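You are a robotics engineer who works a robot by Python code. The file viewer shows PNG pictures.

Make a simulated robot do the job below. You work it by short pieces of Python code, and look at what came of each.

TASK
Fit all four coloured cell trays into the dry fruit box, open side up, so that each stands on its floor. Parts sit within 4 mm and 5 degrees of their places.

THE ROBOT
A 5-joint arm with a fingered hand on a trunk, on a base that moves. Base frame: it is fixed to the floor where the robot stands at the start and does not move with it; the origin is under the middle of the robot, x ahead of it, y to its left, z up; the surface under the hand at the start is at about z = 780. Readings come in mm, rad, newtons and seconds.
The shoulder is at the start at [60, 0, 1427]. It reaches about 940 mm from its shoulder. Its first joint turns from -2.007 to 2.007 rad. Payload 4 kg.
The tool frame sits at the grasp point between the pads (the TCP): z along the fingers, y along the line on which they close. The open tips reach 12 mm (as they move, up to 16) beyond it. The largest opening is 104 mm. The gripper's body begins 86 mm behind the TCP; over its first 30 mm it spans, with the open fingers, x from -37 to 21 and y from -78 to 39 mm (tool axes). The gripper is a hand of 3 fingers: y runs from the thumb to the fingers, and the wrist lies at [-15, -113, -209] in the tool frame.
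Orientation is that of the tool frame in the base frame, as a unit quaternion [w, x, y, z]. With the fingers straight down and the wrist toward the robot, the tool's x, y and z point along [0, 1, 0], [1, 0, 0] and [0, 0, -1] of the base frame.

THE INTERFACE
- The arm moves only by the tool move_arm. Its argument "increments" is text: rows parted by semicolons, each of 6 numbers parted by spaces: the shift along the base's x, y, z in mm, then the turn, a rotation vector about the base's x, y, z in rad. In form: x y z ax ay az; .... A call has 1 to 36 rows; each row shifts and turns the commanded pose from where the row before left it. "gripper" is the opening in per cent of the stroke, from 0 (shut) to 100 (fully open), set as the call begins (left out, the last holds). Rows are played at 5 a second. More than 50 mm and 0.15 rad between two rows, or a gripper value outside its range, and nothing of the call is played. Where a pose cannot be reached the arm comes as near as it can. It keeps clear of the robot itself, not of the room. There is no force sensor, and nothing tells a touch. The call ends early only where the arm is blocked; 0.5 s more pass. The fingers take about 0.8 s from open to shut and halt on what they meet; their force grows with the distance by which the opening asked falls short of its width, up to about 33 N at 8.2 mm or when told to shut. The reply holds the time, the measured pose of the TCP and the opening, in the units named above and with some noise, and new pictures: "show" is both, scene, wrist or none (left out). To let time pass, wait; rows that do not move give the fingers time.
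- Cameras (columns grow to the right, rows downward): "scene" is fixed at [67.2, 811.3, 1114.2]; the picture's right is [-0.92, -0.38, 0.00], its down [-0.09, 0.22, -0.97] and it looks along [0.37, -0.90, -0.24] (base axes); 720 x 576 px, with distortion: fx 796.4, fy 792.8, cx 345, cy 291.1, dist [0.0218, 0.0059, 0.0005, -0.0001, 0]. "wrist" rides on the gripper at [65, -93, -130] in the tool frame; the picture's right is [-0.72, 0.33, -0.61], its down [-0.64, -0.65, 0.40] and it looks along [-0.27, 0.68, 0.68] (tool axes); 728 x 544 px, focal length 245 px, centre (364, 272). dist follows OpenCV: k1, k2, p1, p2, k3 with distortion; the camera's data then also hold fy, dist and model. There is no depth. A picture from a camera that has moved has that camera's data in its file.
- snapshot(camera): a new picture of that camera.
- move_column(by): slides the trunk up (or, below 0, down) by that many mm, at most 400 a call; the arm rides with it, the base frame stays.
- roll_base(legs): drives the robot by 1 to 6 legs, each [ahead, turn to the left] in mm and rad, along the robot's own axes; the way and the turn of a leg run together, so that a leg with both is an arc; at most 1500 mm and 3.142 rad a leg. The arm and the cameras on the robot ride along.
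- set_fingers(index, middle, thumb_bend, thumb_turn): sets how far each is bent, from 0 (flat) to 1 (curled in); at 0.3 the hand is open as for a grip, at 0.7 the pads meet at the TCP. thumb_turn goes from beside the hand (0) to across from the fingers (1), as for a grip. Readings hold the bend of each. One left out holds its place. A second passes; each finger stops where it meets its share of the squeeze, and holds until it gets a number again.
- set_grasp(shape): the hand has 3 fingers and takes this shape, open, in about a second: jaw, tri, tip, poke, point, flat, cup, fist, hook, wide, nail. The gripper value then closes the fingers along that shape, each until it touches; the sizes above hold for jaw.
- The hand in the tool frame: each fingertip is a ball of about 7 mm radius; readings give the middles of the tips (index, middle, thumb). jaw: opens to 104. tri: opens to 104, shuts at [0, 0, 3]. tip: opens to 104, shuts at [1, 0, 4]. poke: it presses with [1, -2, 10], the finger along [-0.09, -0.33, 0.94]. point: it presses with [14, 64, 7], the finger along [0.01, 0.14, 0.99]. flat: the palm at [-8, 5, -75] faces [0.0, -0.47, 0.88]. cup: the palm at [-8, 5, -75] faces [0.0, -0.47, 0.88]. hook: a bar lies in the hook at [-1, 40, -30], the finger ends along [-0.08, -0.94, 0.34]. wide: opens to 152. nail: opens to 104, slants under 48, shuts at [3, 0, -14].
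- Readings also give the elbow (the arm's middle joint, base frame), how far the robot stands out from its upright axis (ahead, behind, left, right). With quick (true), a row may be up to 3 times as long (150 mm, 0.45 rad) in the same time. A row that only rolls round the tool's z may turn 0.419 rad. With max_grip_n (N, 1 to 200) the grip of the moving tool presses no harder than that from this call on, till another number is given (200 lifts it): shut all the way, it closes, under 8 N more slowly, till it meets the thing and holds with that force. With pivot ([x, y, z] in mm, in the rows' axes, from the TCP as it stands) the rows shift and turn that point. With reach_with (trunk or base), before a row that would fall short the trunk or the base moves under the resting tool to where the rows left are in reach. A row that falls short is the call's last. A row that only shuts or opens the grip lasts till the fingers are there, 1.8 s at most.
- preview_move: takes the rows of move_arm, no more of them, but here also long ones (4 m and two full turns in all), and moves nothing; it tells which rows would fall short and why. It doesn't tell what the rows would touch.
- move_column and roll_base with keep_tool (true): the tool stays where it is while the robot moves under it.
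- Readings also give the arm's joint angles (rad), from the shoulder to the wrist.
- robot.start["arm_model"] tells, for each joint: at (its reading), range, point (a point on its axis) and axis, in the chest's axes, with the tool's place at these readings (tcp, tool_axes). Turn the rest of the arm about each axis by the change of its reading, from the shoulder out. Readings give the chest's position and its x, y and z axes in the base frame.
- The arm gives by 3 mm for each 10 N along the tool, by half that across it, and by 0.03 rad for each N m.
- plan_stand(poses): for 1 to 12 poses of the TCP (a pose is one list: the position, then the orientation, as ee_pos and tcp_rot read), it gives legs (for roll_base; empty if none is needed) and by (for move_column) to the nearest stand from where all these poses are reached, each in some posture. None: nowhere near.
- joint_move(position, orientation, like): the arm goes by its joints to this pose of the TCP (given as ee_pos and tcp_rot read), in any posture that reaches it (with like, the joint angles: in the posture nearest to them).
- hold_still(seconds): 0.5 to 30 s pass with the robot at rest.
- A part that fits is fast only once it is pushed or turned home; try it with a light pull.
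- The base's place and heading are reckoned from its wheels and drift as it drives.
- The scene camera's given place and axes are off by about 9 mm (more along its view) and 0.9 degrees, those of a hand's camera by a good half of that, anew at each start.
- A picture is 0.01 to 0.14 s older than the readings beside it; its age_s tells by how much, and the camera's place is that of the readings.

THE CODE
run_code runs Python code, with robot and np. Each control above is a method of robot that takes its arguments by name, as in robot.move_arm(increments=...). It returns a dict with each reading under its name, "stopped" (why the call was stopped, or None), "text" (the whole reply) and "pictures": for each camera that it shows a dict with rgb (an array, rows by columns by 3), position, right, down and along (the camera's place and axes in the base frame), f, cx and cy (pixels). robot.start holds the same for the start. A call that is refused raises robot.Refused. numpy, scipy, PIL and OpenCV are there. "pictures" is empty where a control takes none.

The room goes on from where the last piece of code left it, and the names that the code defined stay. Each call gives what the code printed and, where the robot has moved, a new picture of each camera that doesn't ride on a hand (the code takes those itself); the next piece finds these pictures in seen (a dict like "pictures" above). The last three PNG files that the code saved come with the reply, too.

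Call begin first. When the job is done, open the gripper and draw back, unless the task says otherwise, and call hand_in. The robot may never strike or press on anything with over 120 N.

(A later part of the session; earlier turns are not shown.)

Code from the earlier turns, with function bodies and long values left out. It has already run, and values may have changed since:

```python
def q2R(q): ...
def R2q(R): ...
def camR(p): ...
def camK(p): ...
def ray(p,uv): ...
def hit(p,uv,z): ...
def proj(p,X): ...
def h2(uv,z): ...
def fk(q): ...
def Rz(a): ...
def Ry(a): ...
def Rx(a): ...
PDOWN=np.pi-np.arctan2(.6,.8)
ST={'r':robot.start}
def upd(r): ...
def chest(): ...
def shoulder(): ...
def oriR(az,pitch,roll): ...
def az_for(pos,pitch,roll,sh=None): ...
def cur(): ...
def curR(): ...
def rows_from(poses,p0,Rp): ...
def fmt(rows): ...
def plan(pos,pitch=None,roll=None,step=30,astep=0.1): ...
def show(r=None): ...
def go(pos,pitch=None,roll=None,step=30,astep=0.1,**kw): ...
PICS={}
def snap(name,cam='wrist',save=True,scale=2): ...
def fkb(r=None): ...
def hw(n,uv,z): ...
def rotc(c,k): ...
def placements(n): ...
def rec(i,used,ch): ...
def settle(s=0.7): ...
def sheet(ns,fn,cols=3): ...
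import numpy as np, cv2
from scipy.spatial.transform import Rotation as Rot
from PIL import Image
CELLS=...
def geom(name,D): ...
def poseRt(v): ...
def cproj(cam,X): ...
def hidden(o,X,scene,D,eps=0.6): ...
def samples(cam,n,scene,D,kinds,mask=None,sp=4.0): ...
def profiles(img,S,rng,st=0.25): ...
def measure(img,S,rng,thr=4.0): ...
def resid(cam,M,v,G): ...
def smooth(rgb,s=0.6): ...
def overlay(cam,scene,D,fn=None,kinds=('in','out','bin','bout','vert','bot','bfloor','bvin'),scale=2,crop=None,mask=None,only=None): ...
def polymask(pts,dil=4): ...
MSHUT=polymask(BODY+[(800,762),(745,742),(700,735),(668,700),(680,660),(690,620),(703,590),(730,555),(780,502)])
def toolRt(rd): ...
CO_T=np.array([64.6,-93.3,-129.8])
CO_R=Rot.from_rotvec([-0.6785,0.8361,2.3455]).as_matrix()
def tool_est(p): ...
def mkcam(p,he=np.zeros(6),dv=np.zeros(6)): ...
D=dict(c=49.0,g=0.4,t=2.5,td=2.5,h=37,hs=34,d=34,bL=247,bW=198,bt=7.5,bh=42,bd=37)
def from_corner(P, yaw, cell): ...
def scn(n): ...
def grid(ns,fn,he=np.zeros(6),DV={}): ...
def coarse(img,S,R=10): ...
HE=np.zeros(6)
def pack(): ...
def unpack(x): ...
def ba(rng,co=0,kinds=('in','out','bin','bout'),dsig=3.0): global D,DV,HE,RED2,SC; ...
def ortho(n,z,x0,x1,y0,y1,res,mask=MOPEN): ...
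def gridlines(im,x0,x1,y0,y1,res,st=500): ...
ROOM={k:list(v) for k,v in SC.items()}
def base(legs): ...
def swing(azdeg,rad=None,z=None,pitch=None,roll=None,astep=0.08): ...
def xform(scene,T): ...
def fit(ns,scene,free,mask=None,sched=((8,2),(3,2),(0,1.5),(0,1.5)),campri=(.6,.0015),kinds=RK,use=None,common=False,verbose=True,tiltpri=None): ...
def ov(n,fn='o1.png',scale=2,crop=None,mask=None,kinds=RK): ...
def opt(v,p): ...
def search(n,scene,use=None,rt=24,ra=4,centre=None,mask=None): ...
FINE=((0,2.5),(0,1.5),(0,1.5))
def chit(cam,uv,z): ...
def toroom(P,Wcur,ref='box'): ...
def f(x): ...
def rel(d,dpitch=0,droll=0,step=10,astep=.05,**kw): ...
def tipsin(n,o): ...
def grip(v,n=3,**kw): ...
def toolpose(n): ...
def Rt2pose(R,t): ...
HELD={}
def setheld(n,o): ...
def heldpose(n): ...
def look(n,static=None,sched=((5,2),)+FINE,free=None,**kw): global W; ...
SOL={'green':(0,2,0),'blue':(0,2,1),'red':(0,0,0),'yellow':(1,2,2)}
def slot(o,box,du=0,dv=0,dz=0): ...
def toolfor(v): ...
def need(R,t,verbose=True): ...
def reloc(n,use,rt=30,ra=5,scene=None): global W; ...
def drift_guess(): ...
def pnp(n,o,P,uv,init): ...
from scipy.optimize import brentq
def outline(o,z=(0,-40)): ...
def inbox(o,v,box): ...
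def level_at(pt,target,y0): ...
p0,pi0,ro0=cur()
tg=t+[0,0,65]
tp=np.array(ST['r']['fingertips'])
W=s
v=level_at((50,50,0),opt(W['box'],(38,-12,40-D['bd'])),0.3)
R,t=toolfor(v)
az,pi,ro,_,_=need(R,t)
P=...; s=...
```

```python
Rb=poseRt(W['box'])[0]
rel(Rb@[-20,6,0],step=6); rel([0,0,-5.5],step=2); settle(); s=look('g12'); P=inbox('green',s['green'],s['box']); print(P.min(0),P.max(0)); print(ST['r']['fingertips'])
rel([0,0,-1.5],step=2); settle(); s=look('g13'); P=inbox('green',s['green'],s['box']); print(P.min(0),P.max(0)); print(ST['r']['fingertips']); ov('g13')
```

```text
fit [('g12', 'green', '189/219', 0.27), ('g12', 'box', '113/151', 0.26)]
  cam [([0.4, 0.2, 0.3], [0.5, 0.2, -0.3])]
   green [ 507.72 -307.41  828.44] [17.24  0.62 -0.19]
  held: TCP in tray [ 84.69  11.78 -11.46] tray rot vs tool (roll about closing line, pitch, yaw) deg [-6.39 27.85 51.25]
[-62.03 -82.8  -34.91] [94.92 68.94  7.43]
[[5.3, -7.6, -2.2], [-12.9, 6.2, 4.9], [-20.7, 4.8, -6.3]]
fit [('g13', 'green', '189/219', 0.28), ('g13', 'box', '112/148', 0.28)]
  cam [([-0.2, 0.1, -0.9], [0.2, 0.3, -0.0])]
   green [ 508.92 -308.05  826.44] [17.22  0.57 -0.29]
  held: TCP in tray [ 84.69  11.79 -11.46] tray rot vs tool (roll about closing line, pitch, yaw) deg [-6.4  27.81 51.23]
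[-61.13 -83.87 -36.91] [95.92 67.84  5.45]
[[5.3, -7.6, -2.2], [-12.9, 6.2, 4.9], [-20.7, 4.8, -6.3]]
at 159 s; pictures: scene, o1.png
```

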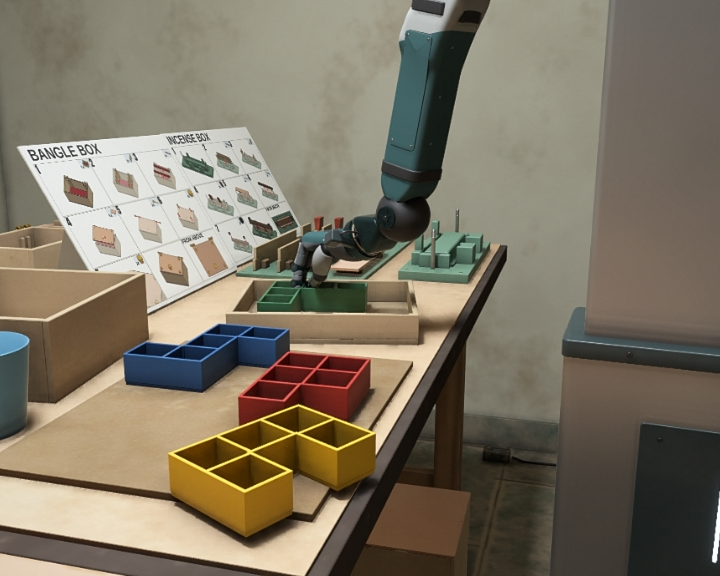

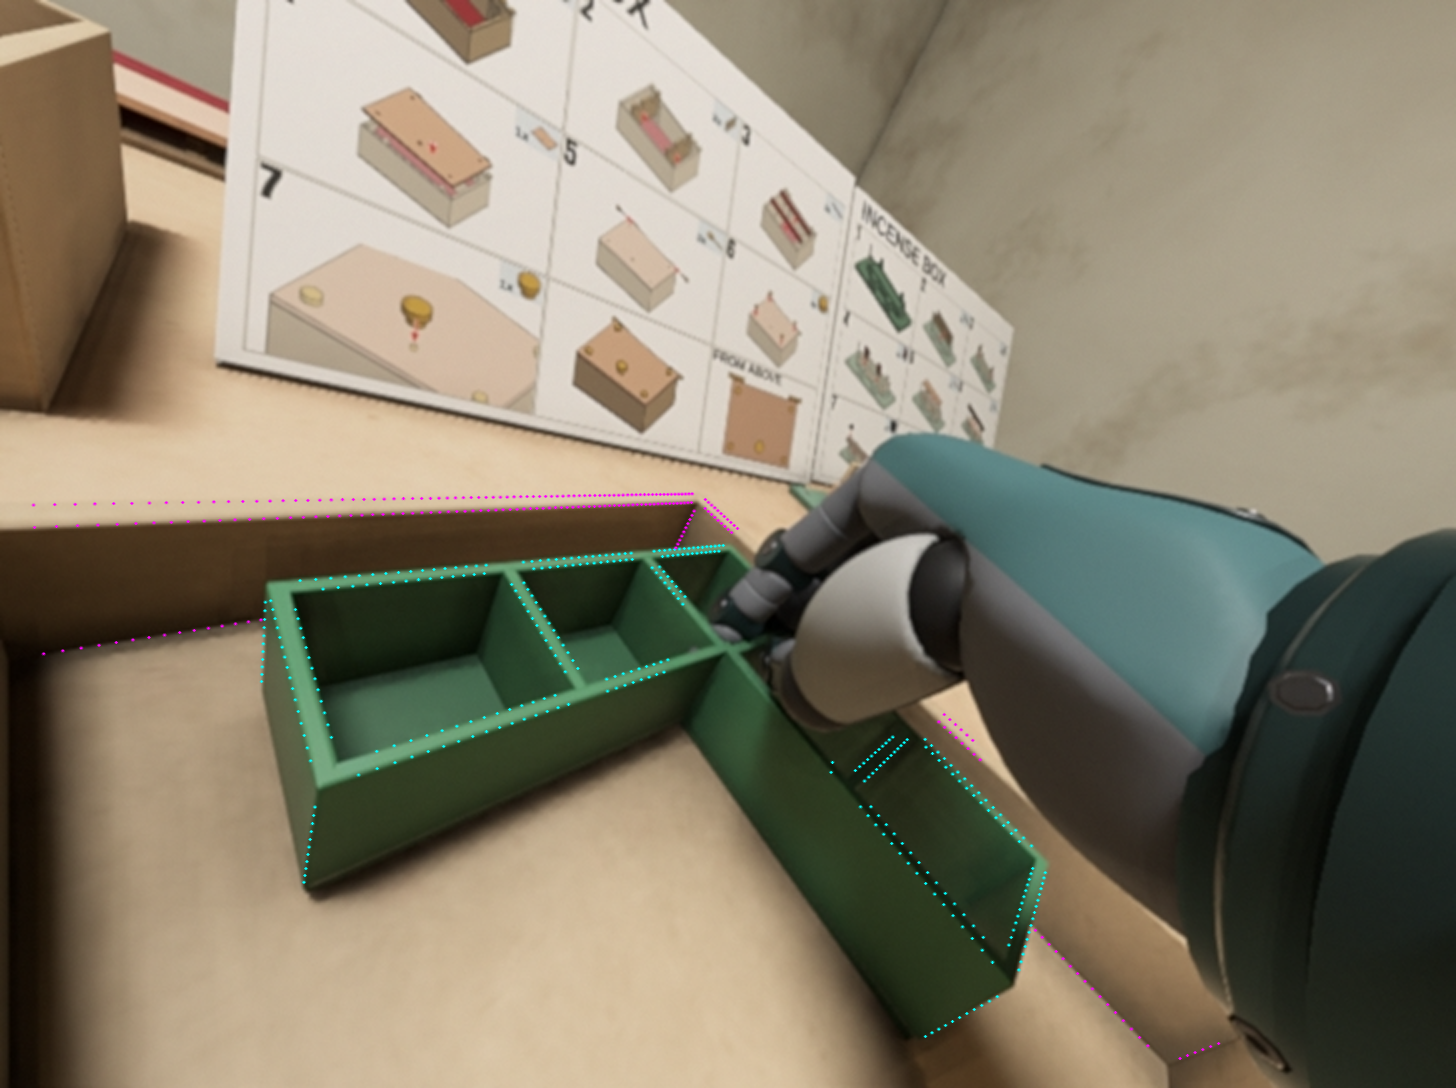

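```python
rel([0,0,-2],step=2); settle(); s=look('g14'); print(ST['r']['fingertips'])
grip(8); settle(); print(ST['r']['fingertips']); s=look('g15'); ov('g15',fn='o1.png')
Image.fromarray(cv2.resize(robot.snapshot(camera='scene')['pictures']['scene']['rgb'][190:360,200:450],None,fx=5,fy=5,interpolation=cv2.INTER_CUBIC)).save('o2.png')
```

```text
fit [('g14', 'green', '195/219', 0.25), ('g14', 'box', '114/148', 0.25)]
  cam [([0.5, 0.2, 0.3], [0.6, 0.1, -0.2])]
   green [ 508.72 -308.08  826.41] [17.22  0.36 -0.02]
  held: TCP in tray [ 84.6   11.83 -11.47] tray rot vs tool (roll about closing line, pitch, yaw) deg [-6.58 28.02 51.16]
[[5.3, -7.6, -2.2], [-12.9, 6.2, 4.9], [-20.7, 4.8, -6.3]]
[[5.8, 10.9, 4.1], [-9.9, 9.2, 2.0], [-1.7, -13.3, 3.0]]
fit [('g15', 'green', '58/220', 0.33), ('g15', 'box', '56/195', 0.47)]
  cam [([-0.1, -0.6, -0.1], [-0.1, 0.0, -0.2])]
   green [ 509.5  -300.33  829.96] [17.81 -0.2   0.44]
  held: TCP in tray [86.22 10.77 -9.85] tray rot vs tool (roll about closing line, pitch, yaw) deg [-6.39 28.65 50.27]
at 162 s; pictures: scene, o1.png, o2.png
```

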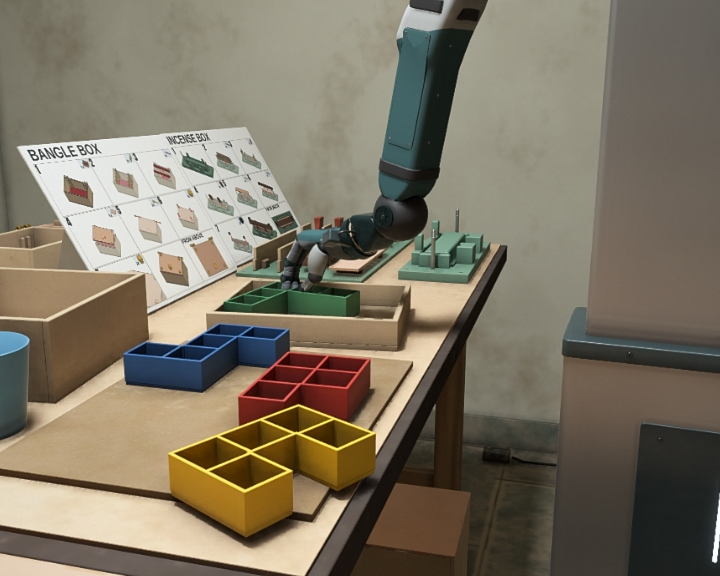

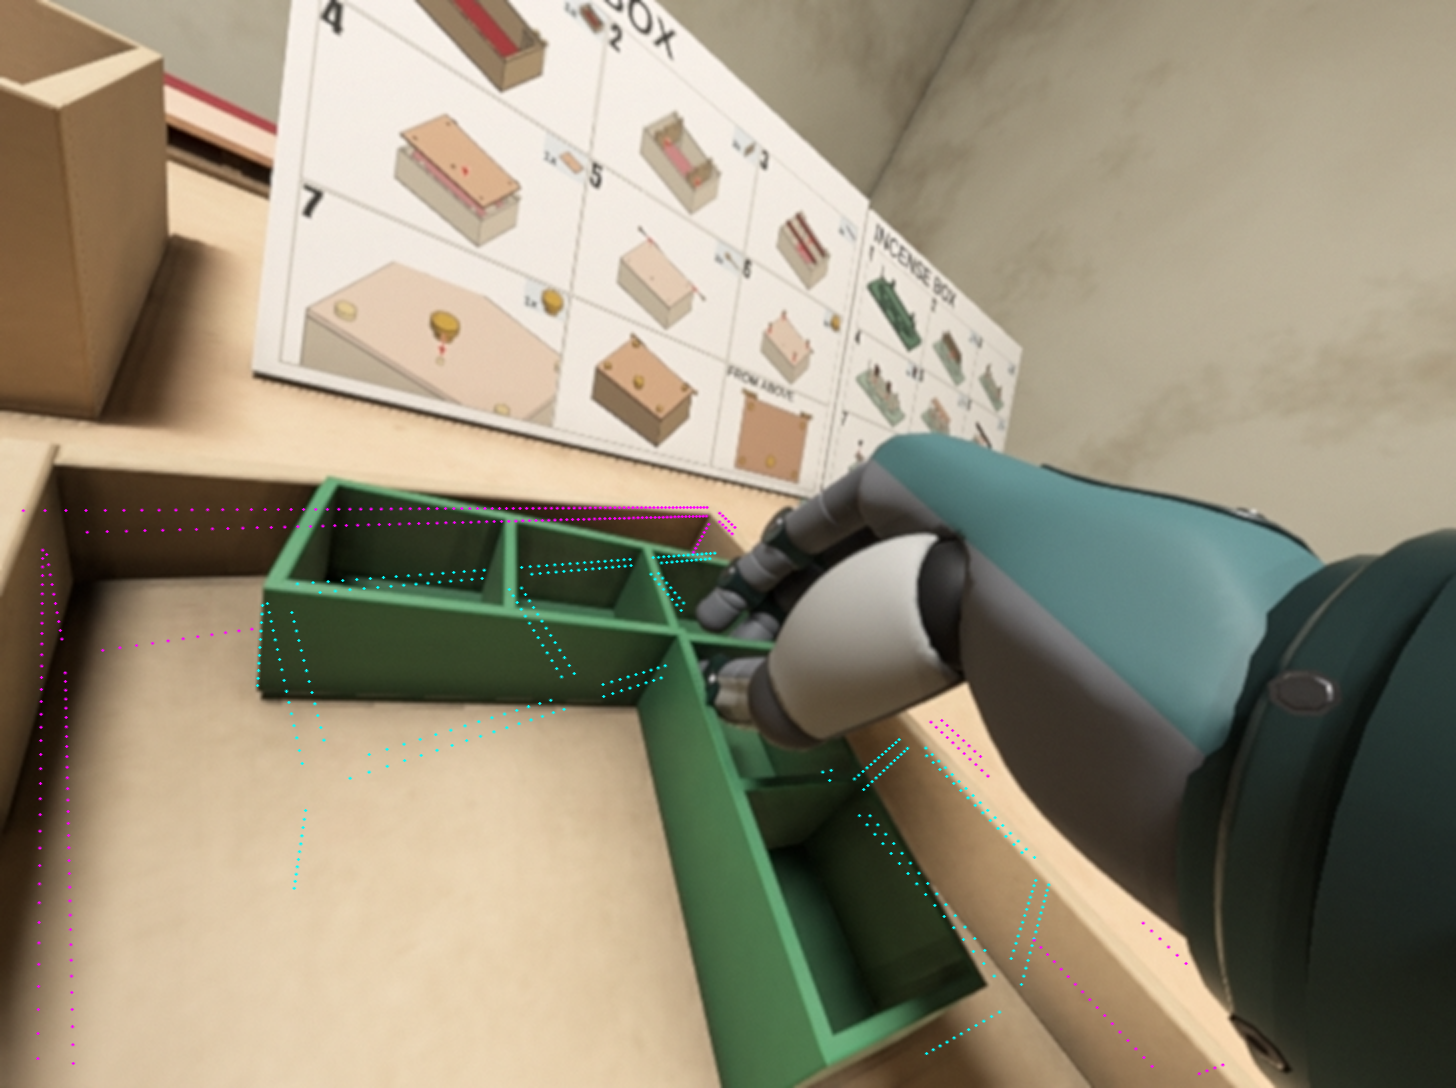

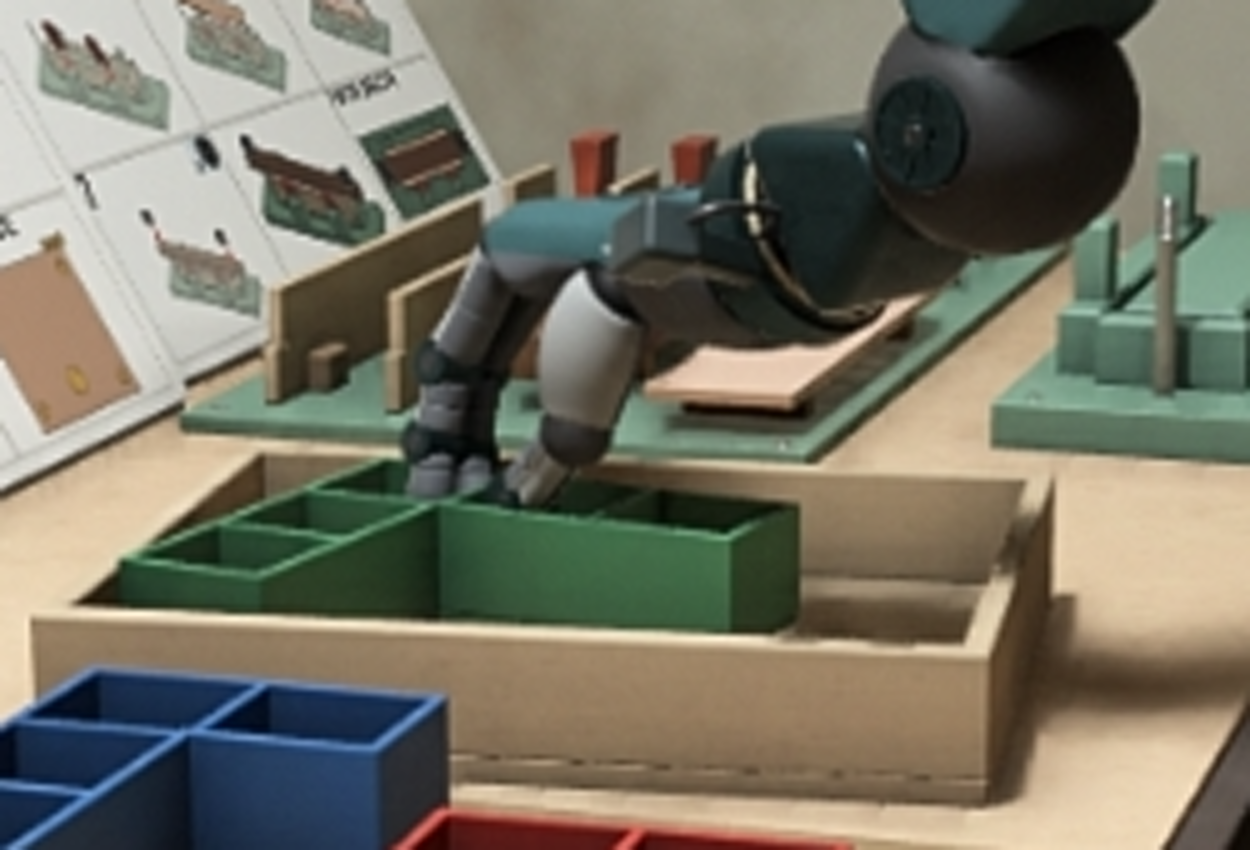

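```python
HELD['o']=None
v=pnp('g15','green',[(124.5,124.5,0),(75.5,124.5,0),(75.5,124.5,-38),(-24.5,24.5,0),(-24.5,-24.5,0),(75,25,0)],[(330,478),(264,588),(262,697),(826,1066),(986,987),(680,632)],[510,-290,827,0,0,0])
cam=mkcam(PICS['g15'],HE); b=chit(cam,np.array([(57,465),(710,515)])/2-.25,823); print(b,np.linalg.norm(b[0]-b[1]))
d=b[0]-b[1]; yaw=np.arctan2(d[1],d[0])-np.pi/2; c=b.mean(0)-Rz(yaw)@[125.6,0,0]
s=dict(W); s['green']=v; s['box']=[c[0],c[1],W['box'][2],yaw]
print('box before',np.array(W['box'][:2]),np.degrees(W['box'][3]))
s=fit(['g15'],s,{'green':[0,1,2,3,4,5],'box':[0,1,3]},sched=((5,2),)+FINE,use=['green','box']); tipsin('g15','green'); ov('g15'); W=s
P=inbox('green',s['green'],s['box']); print(P.min(0),P.max(0))
```

```text
pnp [ 508.97 -261.36  826.02] [-4.19 -0.88 -0.92] 1.8700775133751506
[[ 630.55 -100.86  823.  ]
 [ 676.54 -294.97  823.  ]] 199.48357081228525
box before [ 523.81 -246.3 ] 20.28139376638109
fit [('g15', 'green', '201/227', 0.31), ('g15', 'box', '169/211', 0.28)]
  cam [([0.0, -0.0, 0.1], [0.4, 0.4, -0.0])]
   green [ 509.01 -261.42  825.94] [-3.86 -0.03 -0.25]
   box [ 532.36 -226.73  822.96] [13.24]
TCP in green [79.24  3.59 -6.66] tips [[92.1, 3.3, -4.6], [83.1, -9.4, -7.9], [69.5, 9.1, -14.7]] rot err deg [ 11.04 -25.72 -29.07]
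[-61.3  -88.49 -37.14] [125.08  68.39   3.52]
at 162 s; pictures: o1.png
```

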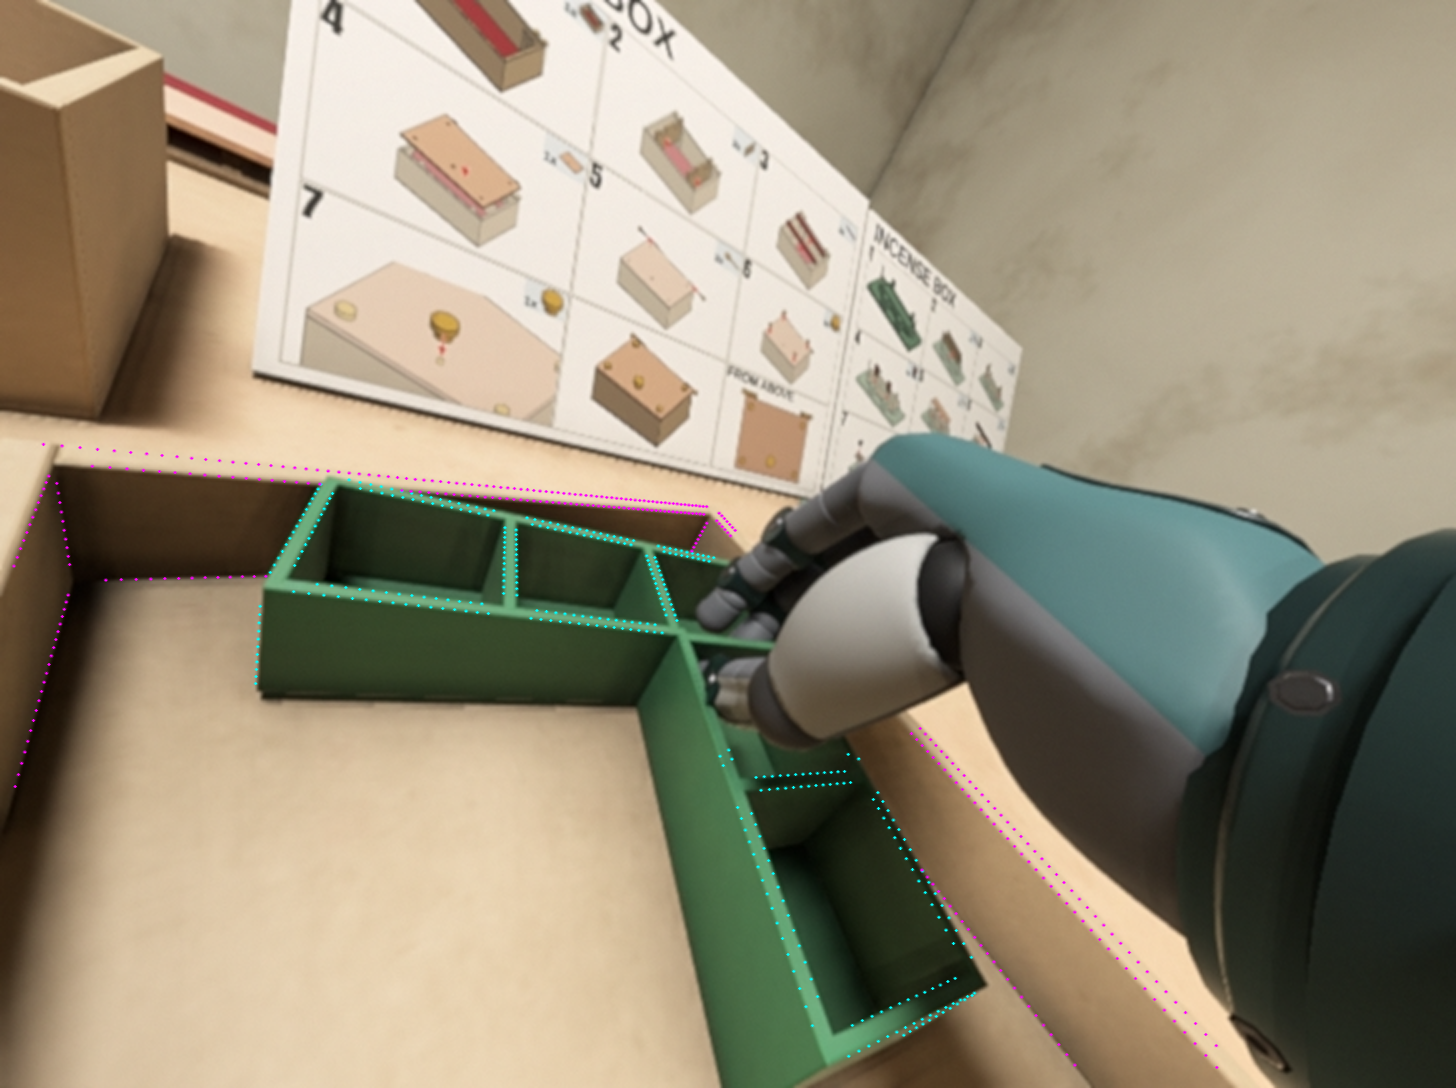

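```python
rel([-2,0,0],gripper=16); settle(); print(ST['r']['fingertips'])
rel([-3,0,30],step=5); rel([0,0,50],step=15); show()
go((480,-230,960),np.pi-0.15,0); settle(); show(); snap('h0',save=False)
s=fit(['h0'],W,{'green':[0,1,2,3],'box':[0,1,3]},sched=((5,2),)+FINE); W=s; ov('h0')
```

```text
[[5.4, 15.5, 3.8], [-10.8, 11.8, 1.2], [-1.1, -13.9, 1.9]]
t 166.4 pos [581.5, -271.2, 894.3] pitch 2.085 roll 0.353 q [-1.166, 1.597, 0.0, 1.415, 0.0, -0.927, 0.353] gap 16.4 chest [0.2, -11.1, 1426.0] base [-2.0, -11.8, -1.542]
t 170.1 pos [480.5, -229.1, 959.6] pitch 2.986 roll -0.002 q [-1.192, 1.213, 0.0, 1.532, 0.0, 0.241, -0.002] gap 16.4 chest [0.3, -11.1, 1426.1] base [-2.0, -11.8, -1.542]
fit [('h0', 'green', '90/225', 0.51), ('h0', 'blue', '262/262', 0.22), ('h0', 'box', '180/475', 0.45)]
  cam [([0.1, -0.2, -0.1], [-0.5, 0.0, -0.2])]
   green [ 505.55 -267.4   824.66] [-6.15 -0.03 -0.25]
   box [ 542.82 -229.52  822.96] [12.93]
at 170 s; pictures: scene, o1.png
```

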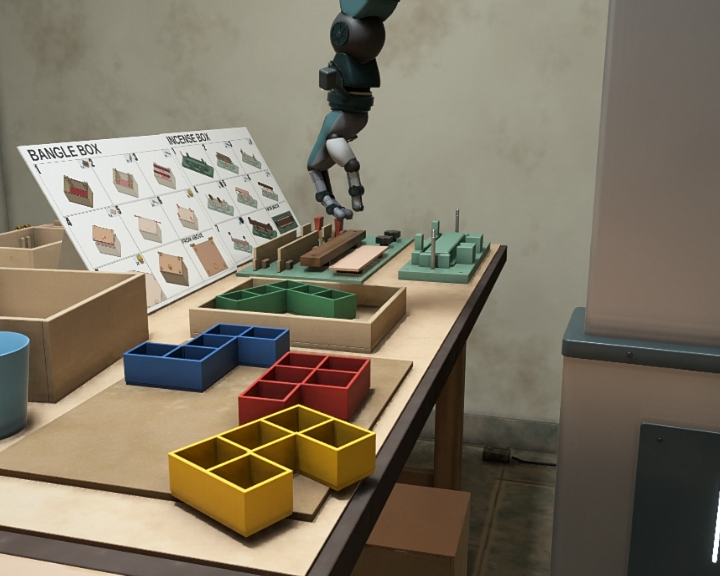

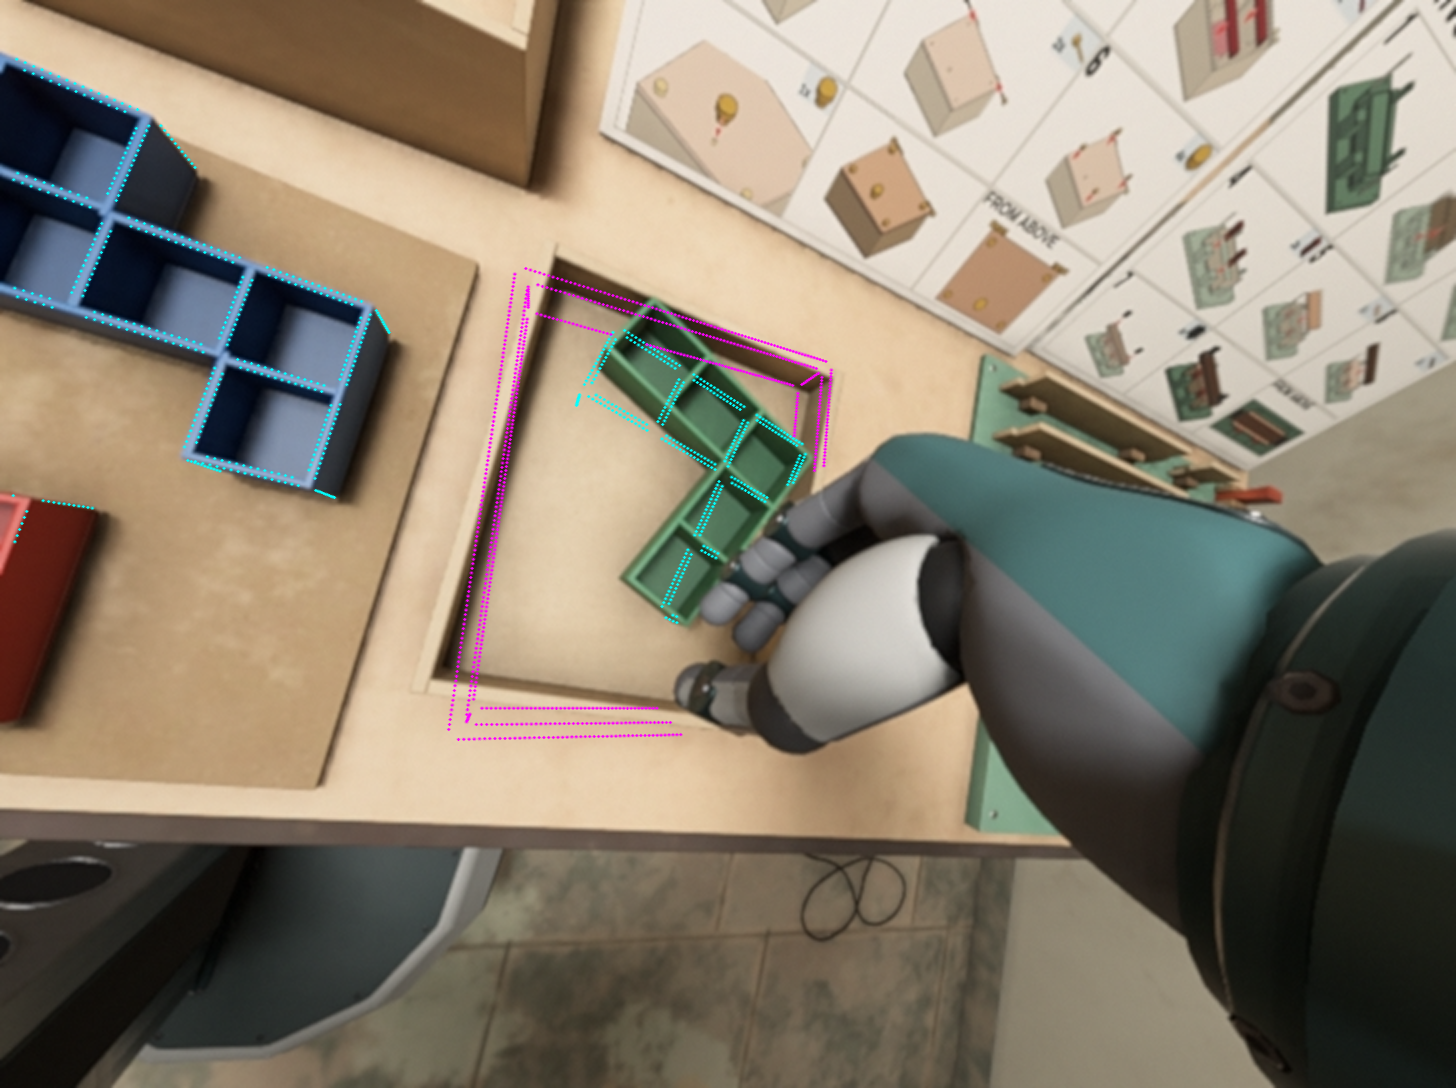

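```python
def find(n,o,rt=30,ra=12,scene=None,mask=None):
    s=dict(scene or W); T=search(n,s,use=[o],rt=rt,ra=ra,mask=mask); s[o]=xform(s,T)[o]; return s
cam=mkcam(PICS['h0'],HE); b=chit(cam,np.array([(556,257),(432,676)])/2-.25,823); d=b[0]-b[1]; yaw=np.arctan2(d[1],d[0]); c=b.mean(0)-Rz(yaw)@[0,100.6,0]
W['box']=[c[0],c[1],ROOM['box'][2],yaw]
b=chit(cam,np.array([(727,468),(620,577)])/2-.25,826); d=b[0]-b[1]; yaw=np.arctan2(d[1],d[0]); c=b[1]-Rz(yaw)@[-24.5,24.5,0]
W['green']=[c[0],c[1],825.9,yaw]
W=find('h0','green',8,4); W=fit(['h0'],W,{'green':[0,1,3],'box':[0,1,3]},sched=((3,2),)+FINE); ov('h0')
BOX0=list(ROOM['box'])
def syncroom(ref='blue'):
    R,t=poseRt(W[ref]); R2,t2=poseRt(ROOM[ref]); dy=ROOM[ref][3]-W[ref][3]
    for o in W:
        if o==HELD.get('o') or o==ref: continue
        p=R2@R.T@(np.array(W[o][:3])-t)+t2; ROOM[o]=[p[0],p[1],W[o][2],W[o][3]+dy]
    print('box in room',np.array(ROOM['box'][:2]),np.degrees(ROOM['box'][3]).round(1),'moved',np.array(ROOM['box'][:2])-BOX0[:2],np.degrees(ROOM['box'][3]-BOX0[3]).round(1))
syncroom(); P=inbox('green',W['green'],W['box']); print(P.min(0),P.max(0))
```

```text
search [-16.25  -3.9 ] 4.6 score 6.51
fit [('h0', 'green', '231/248', 0.24), ('h0', 'blue', '262/262', 0.22), ('h0', 'box', '417/469', 0.21)]
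  cam [([0.0, -0.2, 0.0], [-0.8, -0.1, -0.2])]
   green [ 512.6  -245.92  825.9 ] [-19.95]
   box [ 551.47 -222.93  822.96] [5.78]
box in room [ 549.64 -229.27] 5.1 moved [27.93 23.06] -14.5
[-73.69 -95.1  -37.06] [125.23  60.4    2.94]
at 170 s; pictures: o1.png
```

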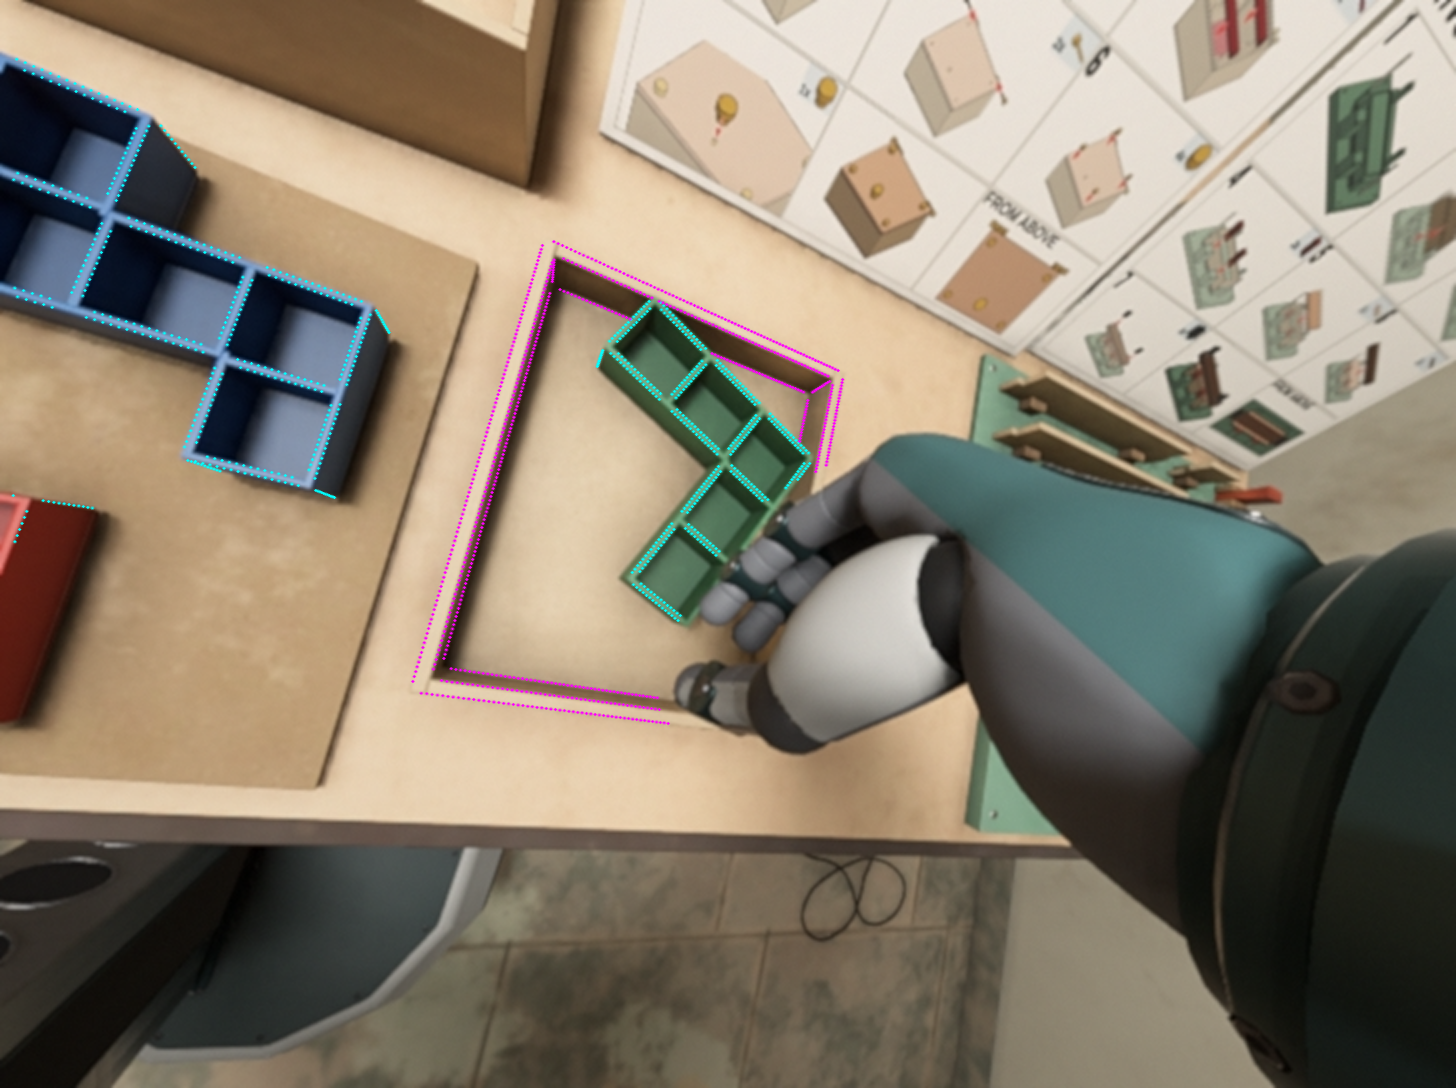

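```python
def bmask(rd,extra=0):
    """hand mask for any opening: body polygon plus discs round the finger tips"""
    m=(MSHUT.copy()).astype(np.uint8); cam=dict(position=CO_T+HE[:3],R=(Rot.from_rotvec(HE[3:]).as_matrix()@CO_R).T,f=244.8,fy=244.8,cx=364,cy=272,dist=None)
    uv=cproj(cam,np.array(rd['fingertips'],float)).round().astype(int)
    for u,b,w in zip(uv,[(425,245),(425,265),(392,362)],[34,30,44]): cv2.line(m,tuple(u.tolist()),b,1,w+extra)
    return m>0
g=opt(W['green'],(50,2,0)); print(g,np.degrees(az_for(g,PDOWN,0)),np.degrees(W['green'][3]))
go(g+[0,0,70],PDOWN,0,gripper=65); go(g+[0,0,28],PDOWN,0,step=12); settle(); show(); snap('h1',save=False); MK=bmask(ST['r'])
W=fit(['h1'],W,{'green':[0,1,3],'box':[0,1,3]},sched=((3,2),)+FINE,mask=MK); e=tipsin('h1','green'); ov('h1',mask=MK)
```

```text
[ 560.28 -261.11  825.9 ] -20.26205473817929 -19.954180697474026
t 173.5 pos [560.8, -261.6, 853.5] pitch 2.494 roll 0.002 q [-1.189, 1.562, 0.0, 1.286, 0.0, -0.354, 0.002] gap 67.8 chest [0.3, -11.1, 1426.1] base [-2.0, -11.8, -1.542]
fit [('h1', 'green', '222/229', 0.15), ('h1', 'box', '292/343', 0.29)]
  cam [([-0.0, -0.0, 0.1], [0.6, 0.4, 0.0])]
   green [ 512.29 -246.12  825.9 ] [-19.82]
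   box [ 551.16 -223.11  822.96] [5.83]
TCP in green [51.39  1.92 27.74] tips [[92.7, 8.4, 23.5], [91.4, -9.5, 23.7], [9.5, 2.2, 24.6]] rot err deg [ 0.11 -0.03 -0.52]
at 173 s; pictures: scene, o1.png
```

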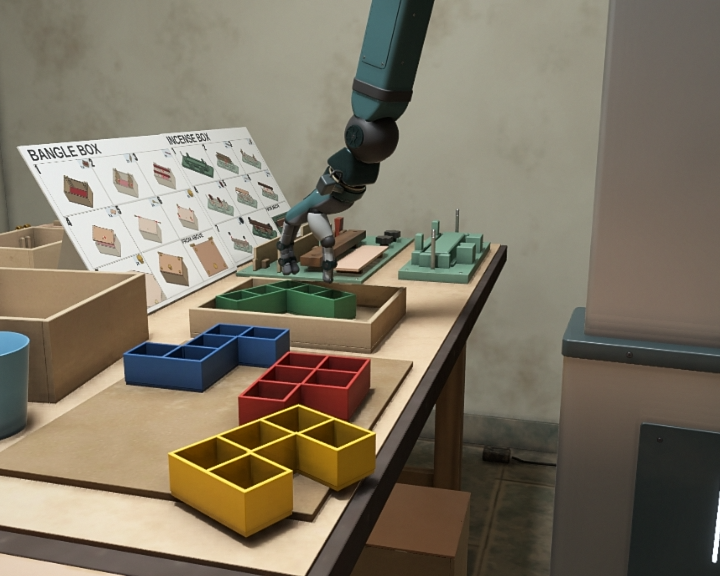

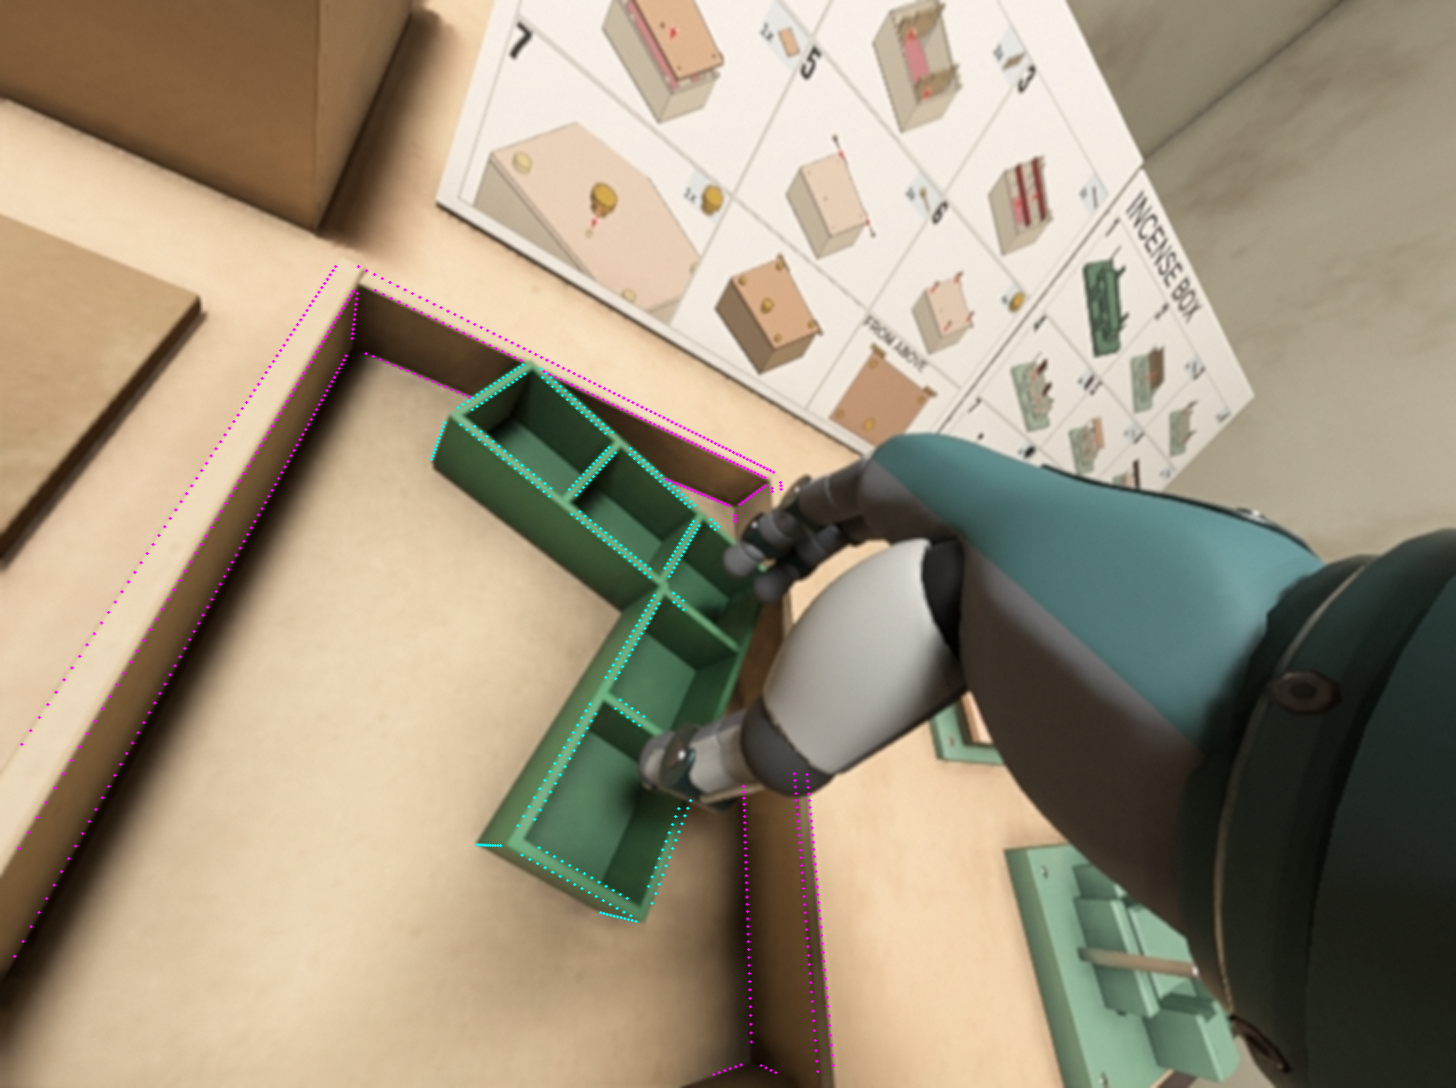

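```python
Rg=poseRt(W['green'])[0]
rel(Rg@(np.array([48,2.5,-11])-e),step=7); settle()
grip(0,max_grip_n=18); settle(); show(); print(ST['r']['fingertips'],ST['r']['bend']); snap('h2',save=False); MK=bmask(ST['r'])
s=fit(['h2'],W,{'green':[0,1,2,3,4,5],'box':[0,1,3]},sched=((5,2),)+FINE,mask=MK); setheld('h2','green'); W=s
rel(poseRt(W['box'])[0]@[-6,3,12],step=4); settle(); s=look('h3',mask=MK,free={'box':[0,1,3]}); print(ST['r']['fingertips']); ov('h3',mask=MK)
```

```text
t 177.9 pos [558.0, -261.2, 815.2] pitch 2.494 roll 0.002 q [-1.187, 1.679, 0.0, 1.162, 0.0, -0.347, 0.002] gap 45.3 chest [0.3, -11.1, 1426.1] base [-2.0, -11.8, -1.542]
[[5.7, 30.3, 4.2], [-11.5, 29.9, 3.5], [-0.5, -32.1, 3.2]] [0.52, 0.52, 0.52, 1.0]
fit [('h2', 'green', '190/213', 0.51), ('h2', 'box', '281/322', 0.25)]
  cam [([0.0, -0.0, -0.0], [0.4, 0.1, 0.0])]
   green [ 510.97 -245.92  823.87] [-20.42  -0.09  -0.46]
   box [ 550.93 -223.99  822.96] [5.87]
  held: TCP in tray [48.63  1.45 -9.11] tray rot vs tool (roll about closing line, pitch, yaw) deg [ 0.02 -0.37 -0.02]
fit [('h3', 'green', '208/212', 0.23), ('h3', 'box', '303/345', 0.25)]
  cam [([-0.0, 0.0, -0.1], [0.7, 0.1, 0.0])]
   green [ 502.79 -240.67  837.52] [-20.95  -1.43   0.57]
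   box [ 551.31 -222.83  822.96] [5.85]
  held: TCP in tray [ 51.16   1.09 -10.57] tray rot vs tool (roll about closing line, pitch, yaw) deg [-1.54  0.   -0.59]
[[5.7, 30.3, 4.2], [-11.5, 29.9, 3.5], [-0.5, -32.1, 3.2]]
at 180 s; pictures: scene, o1.png
```

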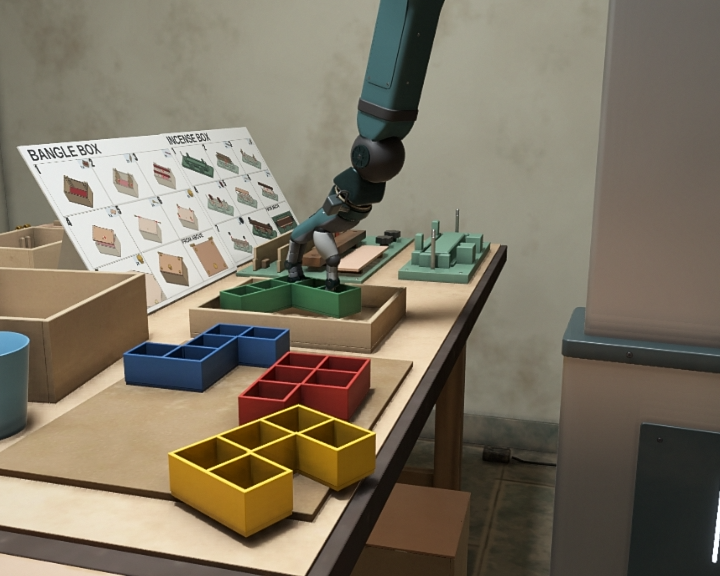

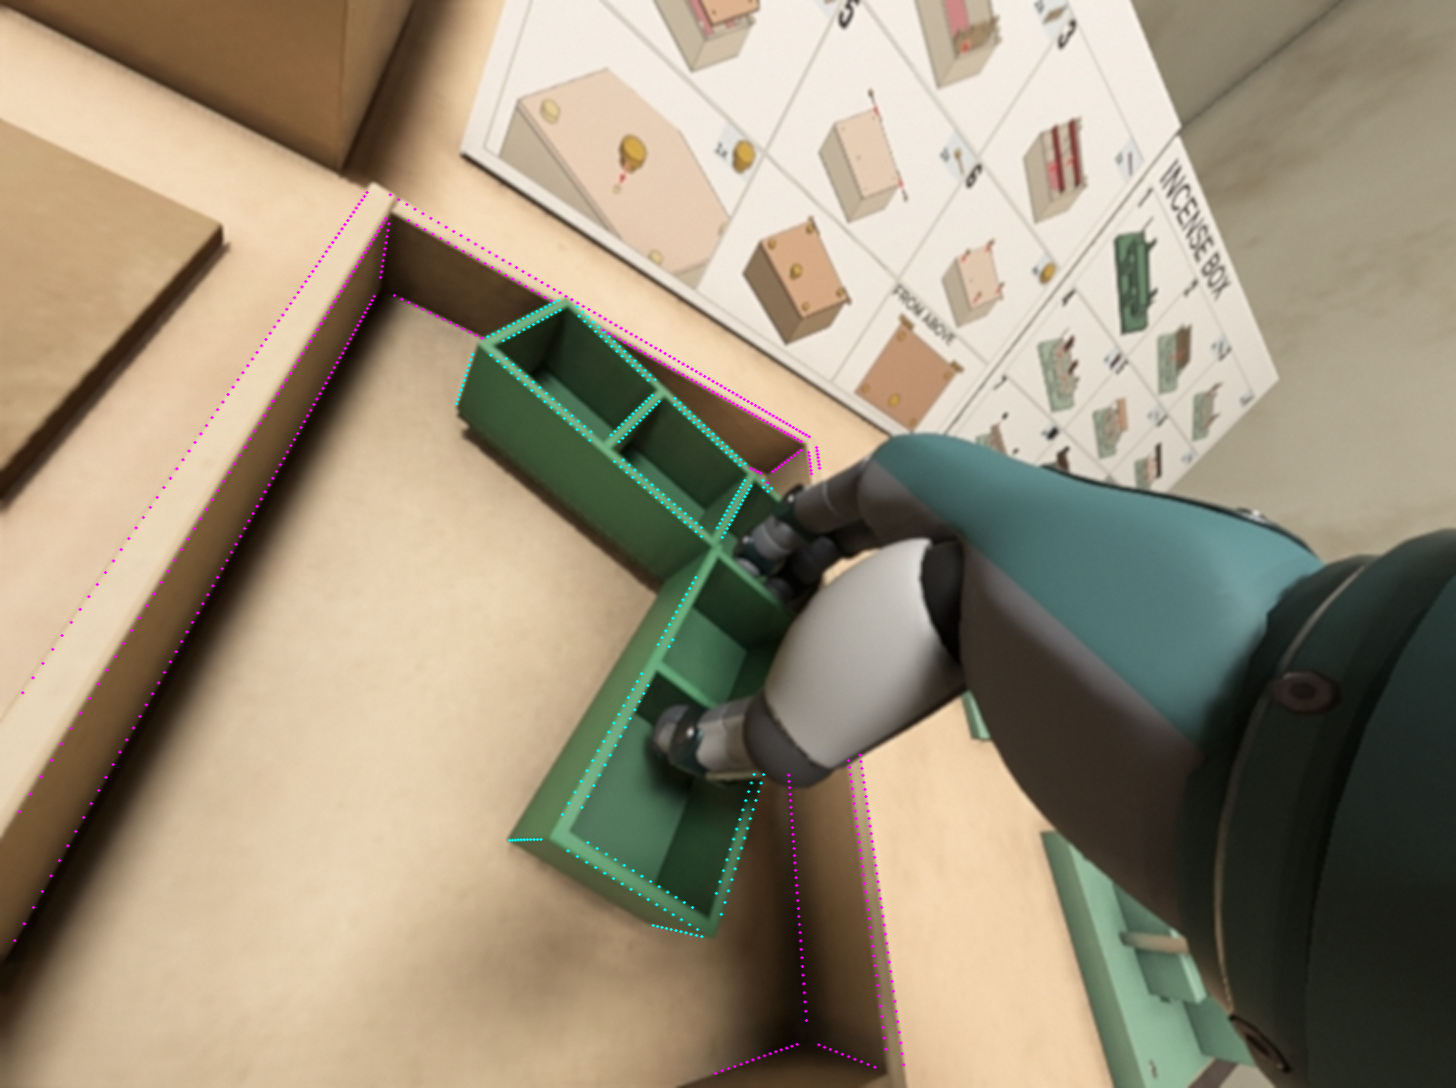

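```python
W=s
def slot(o,box,du=0,dv=0,dz=0):
    k,i,j=SOL[o]; p=opt(box,((i-2)*50+du,(j-1.5)*50+dv,0)); return [p[0],p[1],825.9+dz,box[3]+k*np.pi/2]
R,t=toolfor(slot('green',W['box'])); az,pi,ro,e,sd=need(R,t)
rel([0,0,75],step=12); rel([-50,110,10],step=15); show()
base([[sd,0]]); print(ST['r']['fingertips'])
az,pi,ro,e,sd=need(R,t)
go(t+[-15,10,75],pi,ro,step=15); settle(); show(); snap('h4',save=False)
s=dict(W); s['green']=heldpose('h4'); s=find('h4','box',20,3,scene=s,mask=MK)
s=fit(['h4'],s,{'green':[0,1,2,3,4,5],'box':[0,1,3]},sched=((3,2),)+FINE,mask=MK,use=['green','box']); setheld('h4','green'); ov('h4',mask=MK)
R,t=toolfor(slot('green',s['box'])); need(R,t)
```

```text
need az 8.50 pitch 2.497 roll 0.045; side error -324.1 -> drive 326.4; az from here -21.38; wrist dist 688
t 183.7 pos [500.8, -148.2, 911.8] pitch 2.494 roll -0.002 q [-1.358, 1.323, 0.0, 1.775, 0.0, -0.604, -0.002] gap 45.4 chest [0.4, -10.8, 1426.1] base [-2.0, -11.8, -1.542]
t 185.9 pos [509.7, -469.2, 913.7] pitch 2.493 roll 0.000 q [-1.36, 1.323, 0.0, 1.772, 0.0, -0.602, 0.0] gap 45.3 chest [8.2, -335.0, 1427.7] base [8.7, -338.1, -1.537]
   heading -88.24 shoulder [  10.04 -394.97] out [286.0, 286.0, 561.0, 326.0]
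[[5.7, 30.3, 4.2], [-11.5, 29.9, 3.5], [0.8, -31.3, 3.3]]
  need az 8.50 pitch 2.497 roll 0.045; side error -2.5 -> drive 2.6; az from here 8.26; wrist dist 638
t 190.0 pos [596.3, -283.9, 888.9] pitch 2.494 roll 0.044 q [-1.702, 1.464, 0.0, 1.377, 0.0, -0.347, 0.044] gap 45.3 chest [9.3, -335.8, 1426.6] base [8.7, -337.9, -1.539]
search [ 6.7 -2. ] 0.0 score 5.58
fit [('h4', 'green', '194/216', 0.16), ('h4', 'box', '158/170', 0.25)]
  cam [([0.0, -0.0, 0.2], [0.3, 0.2, -0.0])]
   green [ 544.81 -289.65  899.88] [ 6.38 -0.72  0.03]
   box [ 556.78 -225.15  822.96] [5.8]
  held: TCP in tray [ 51.33   0.41 -10.32] tray rot vs tool (roll about closing line, pitch, yaw) deg [-2.26  0.21 -0.83]
  need az 9.62 pitch 2.493 roll 0.065; side error -18.1 -> drive 18.3; az from here 7.93; wrist dist 640
at 190 s; pictures: scene, o1.png
```

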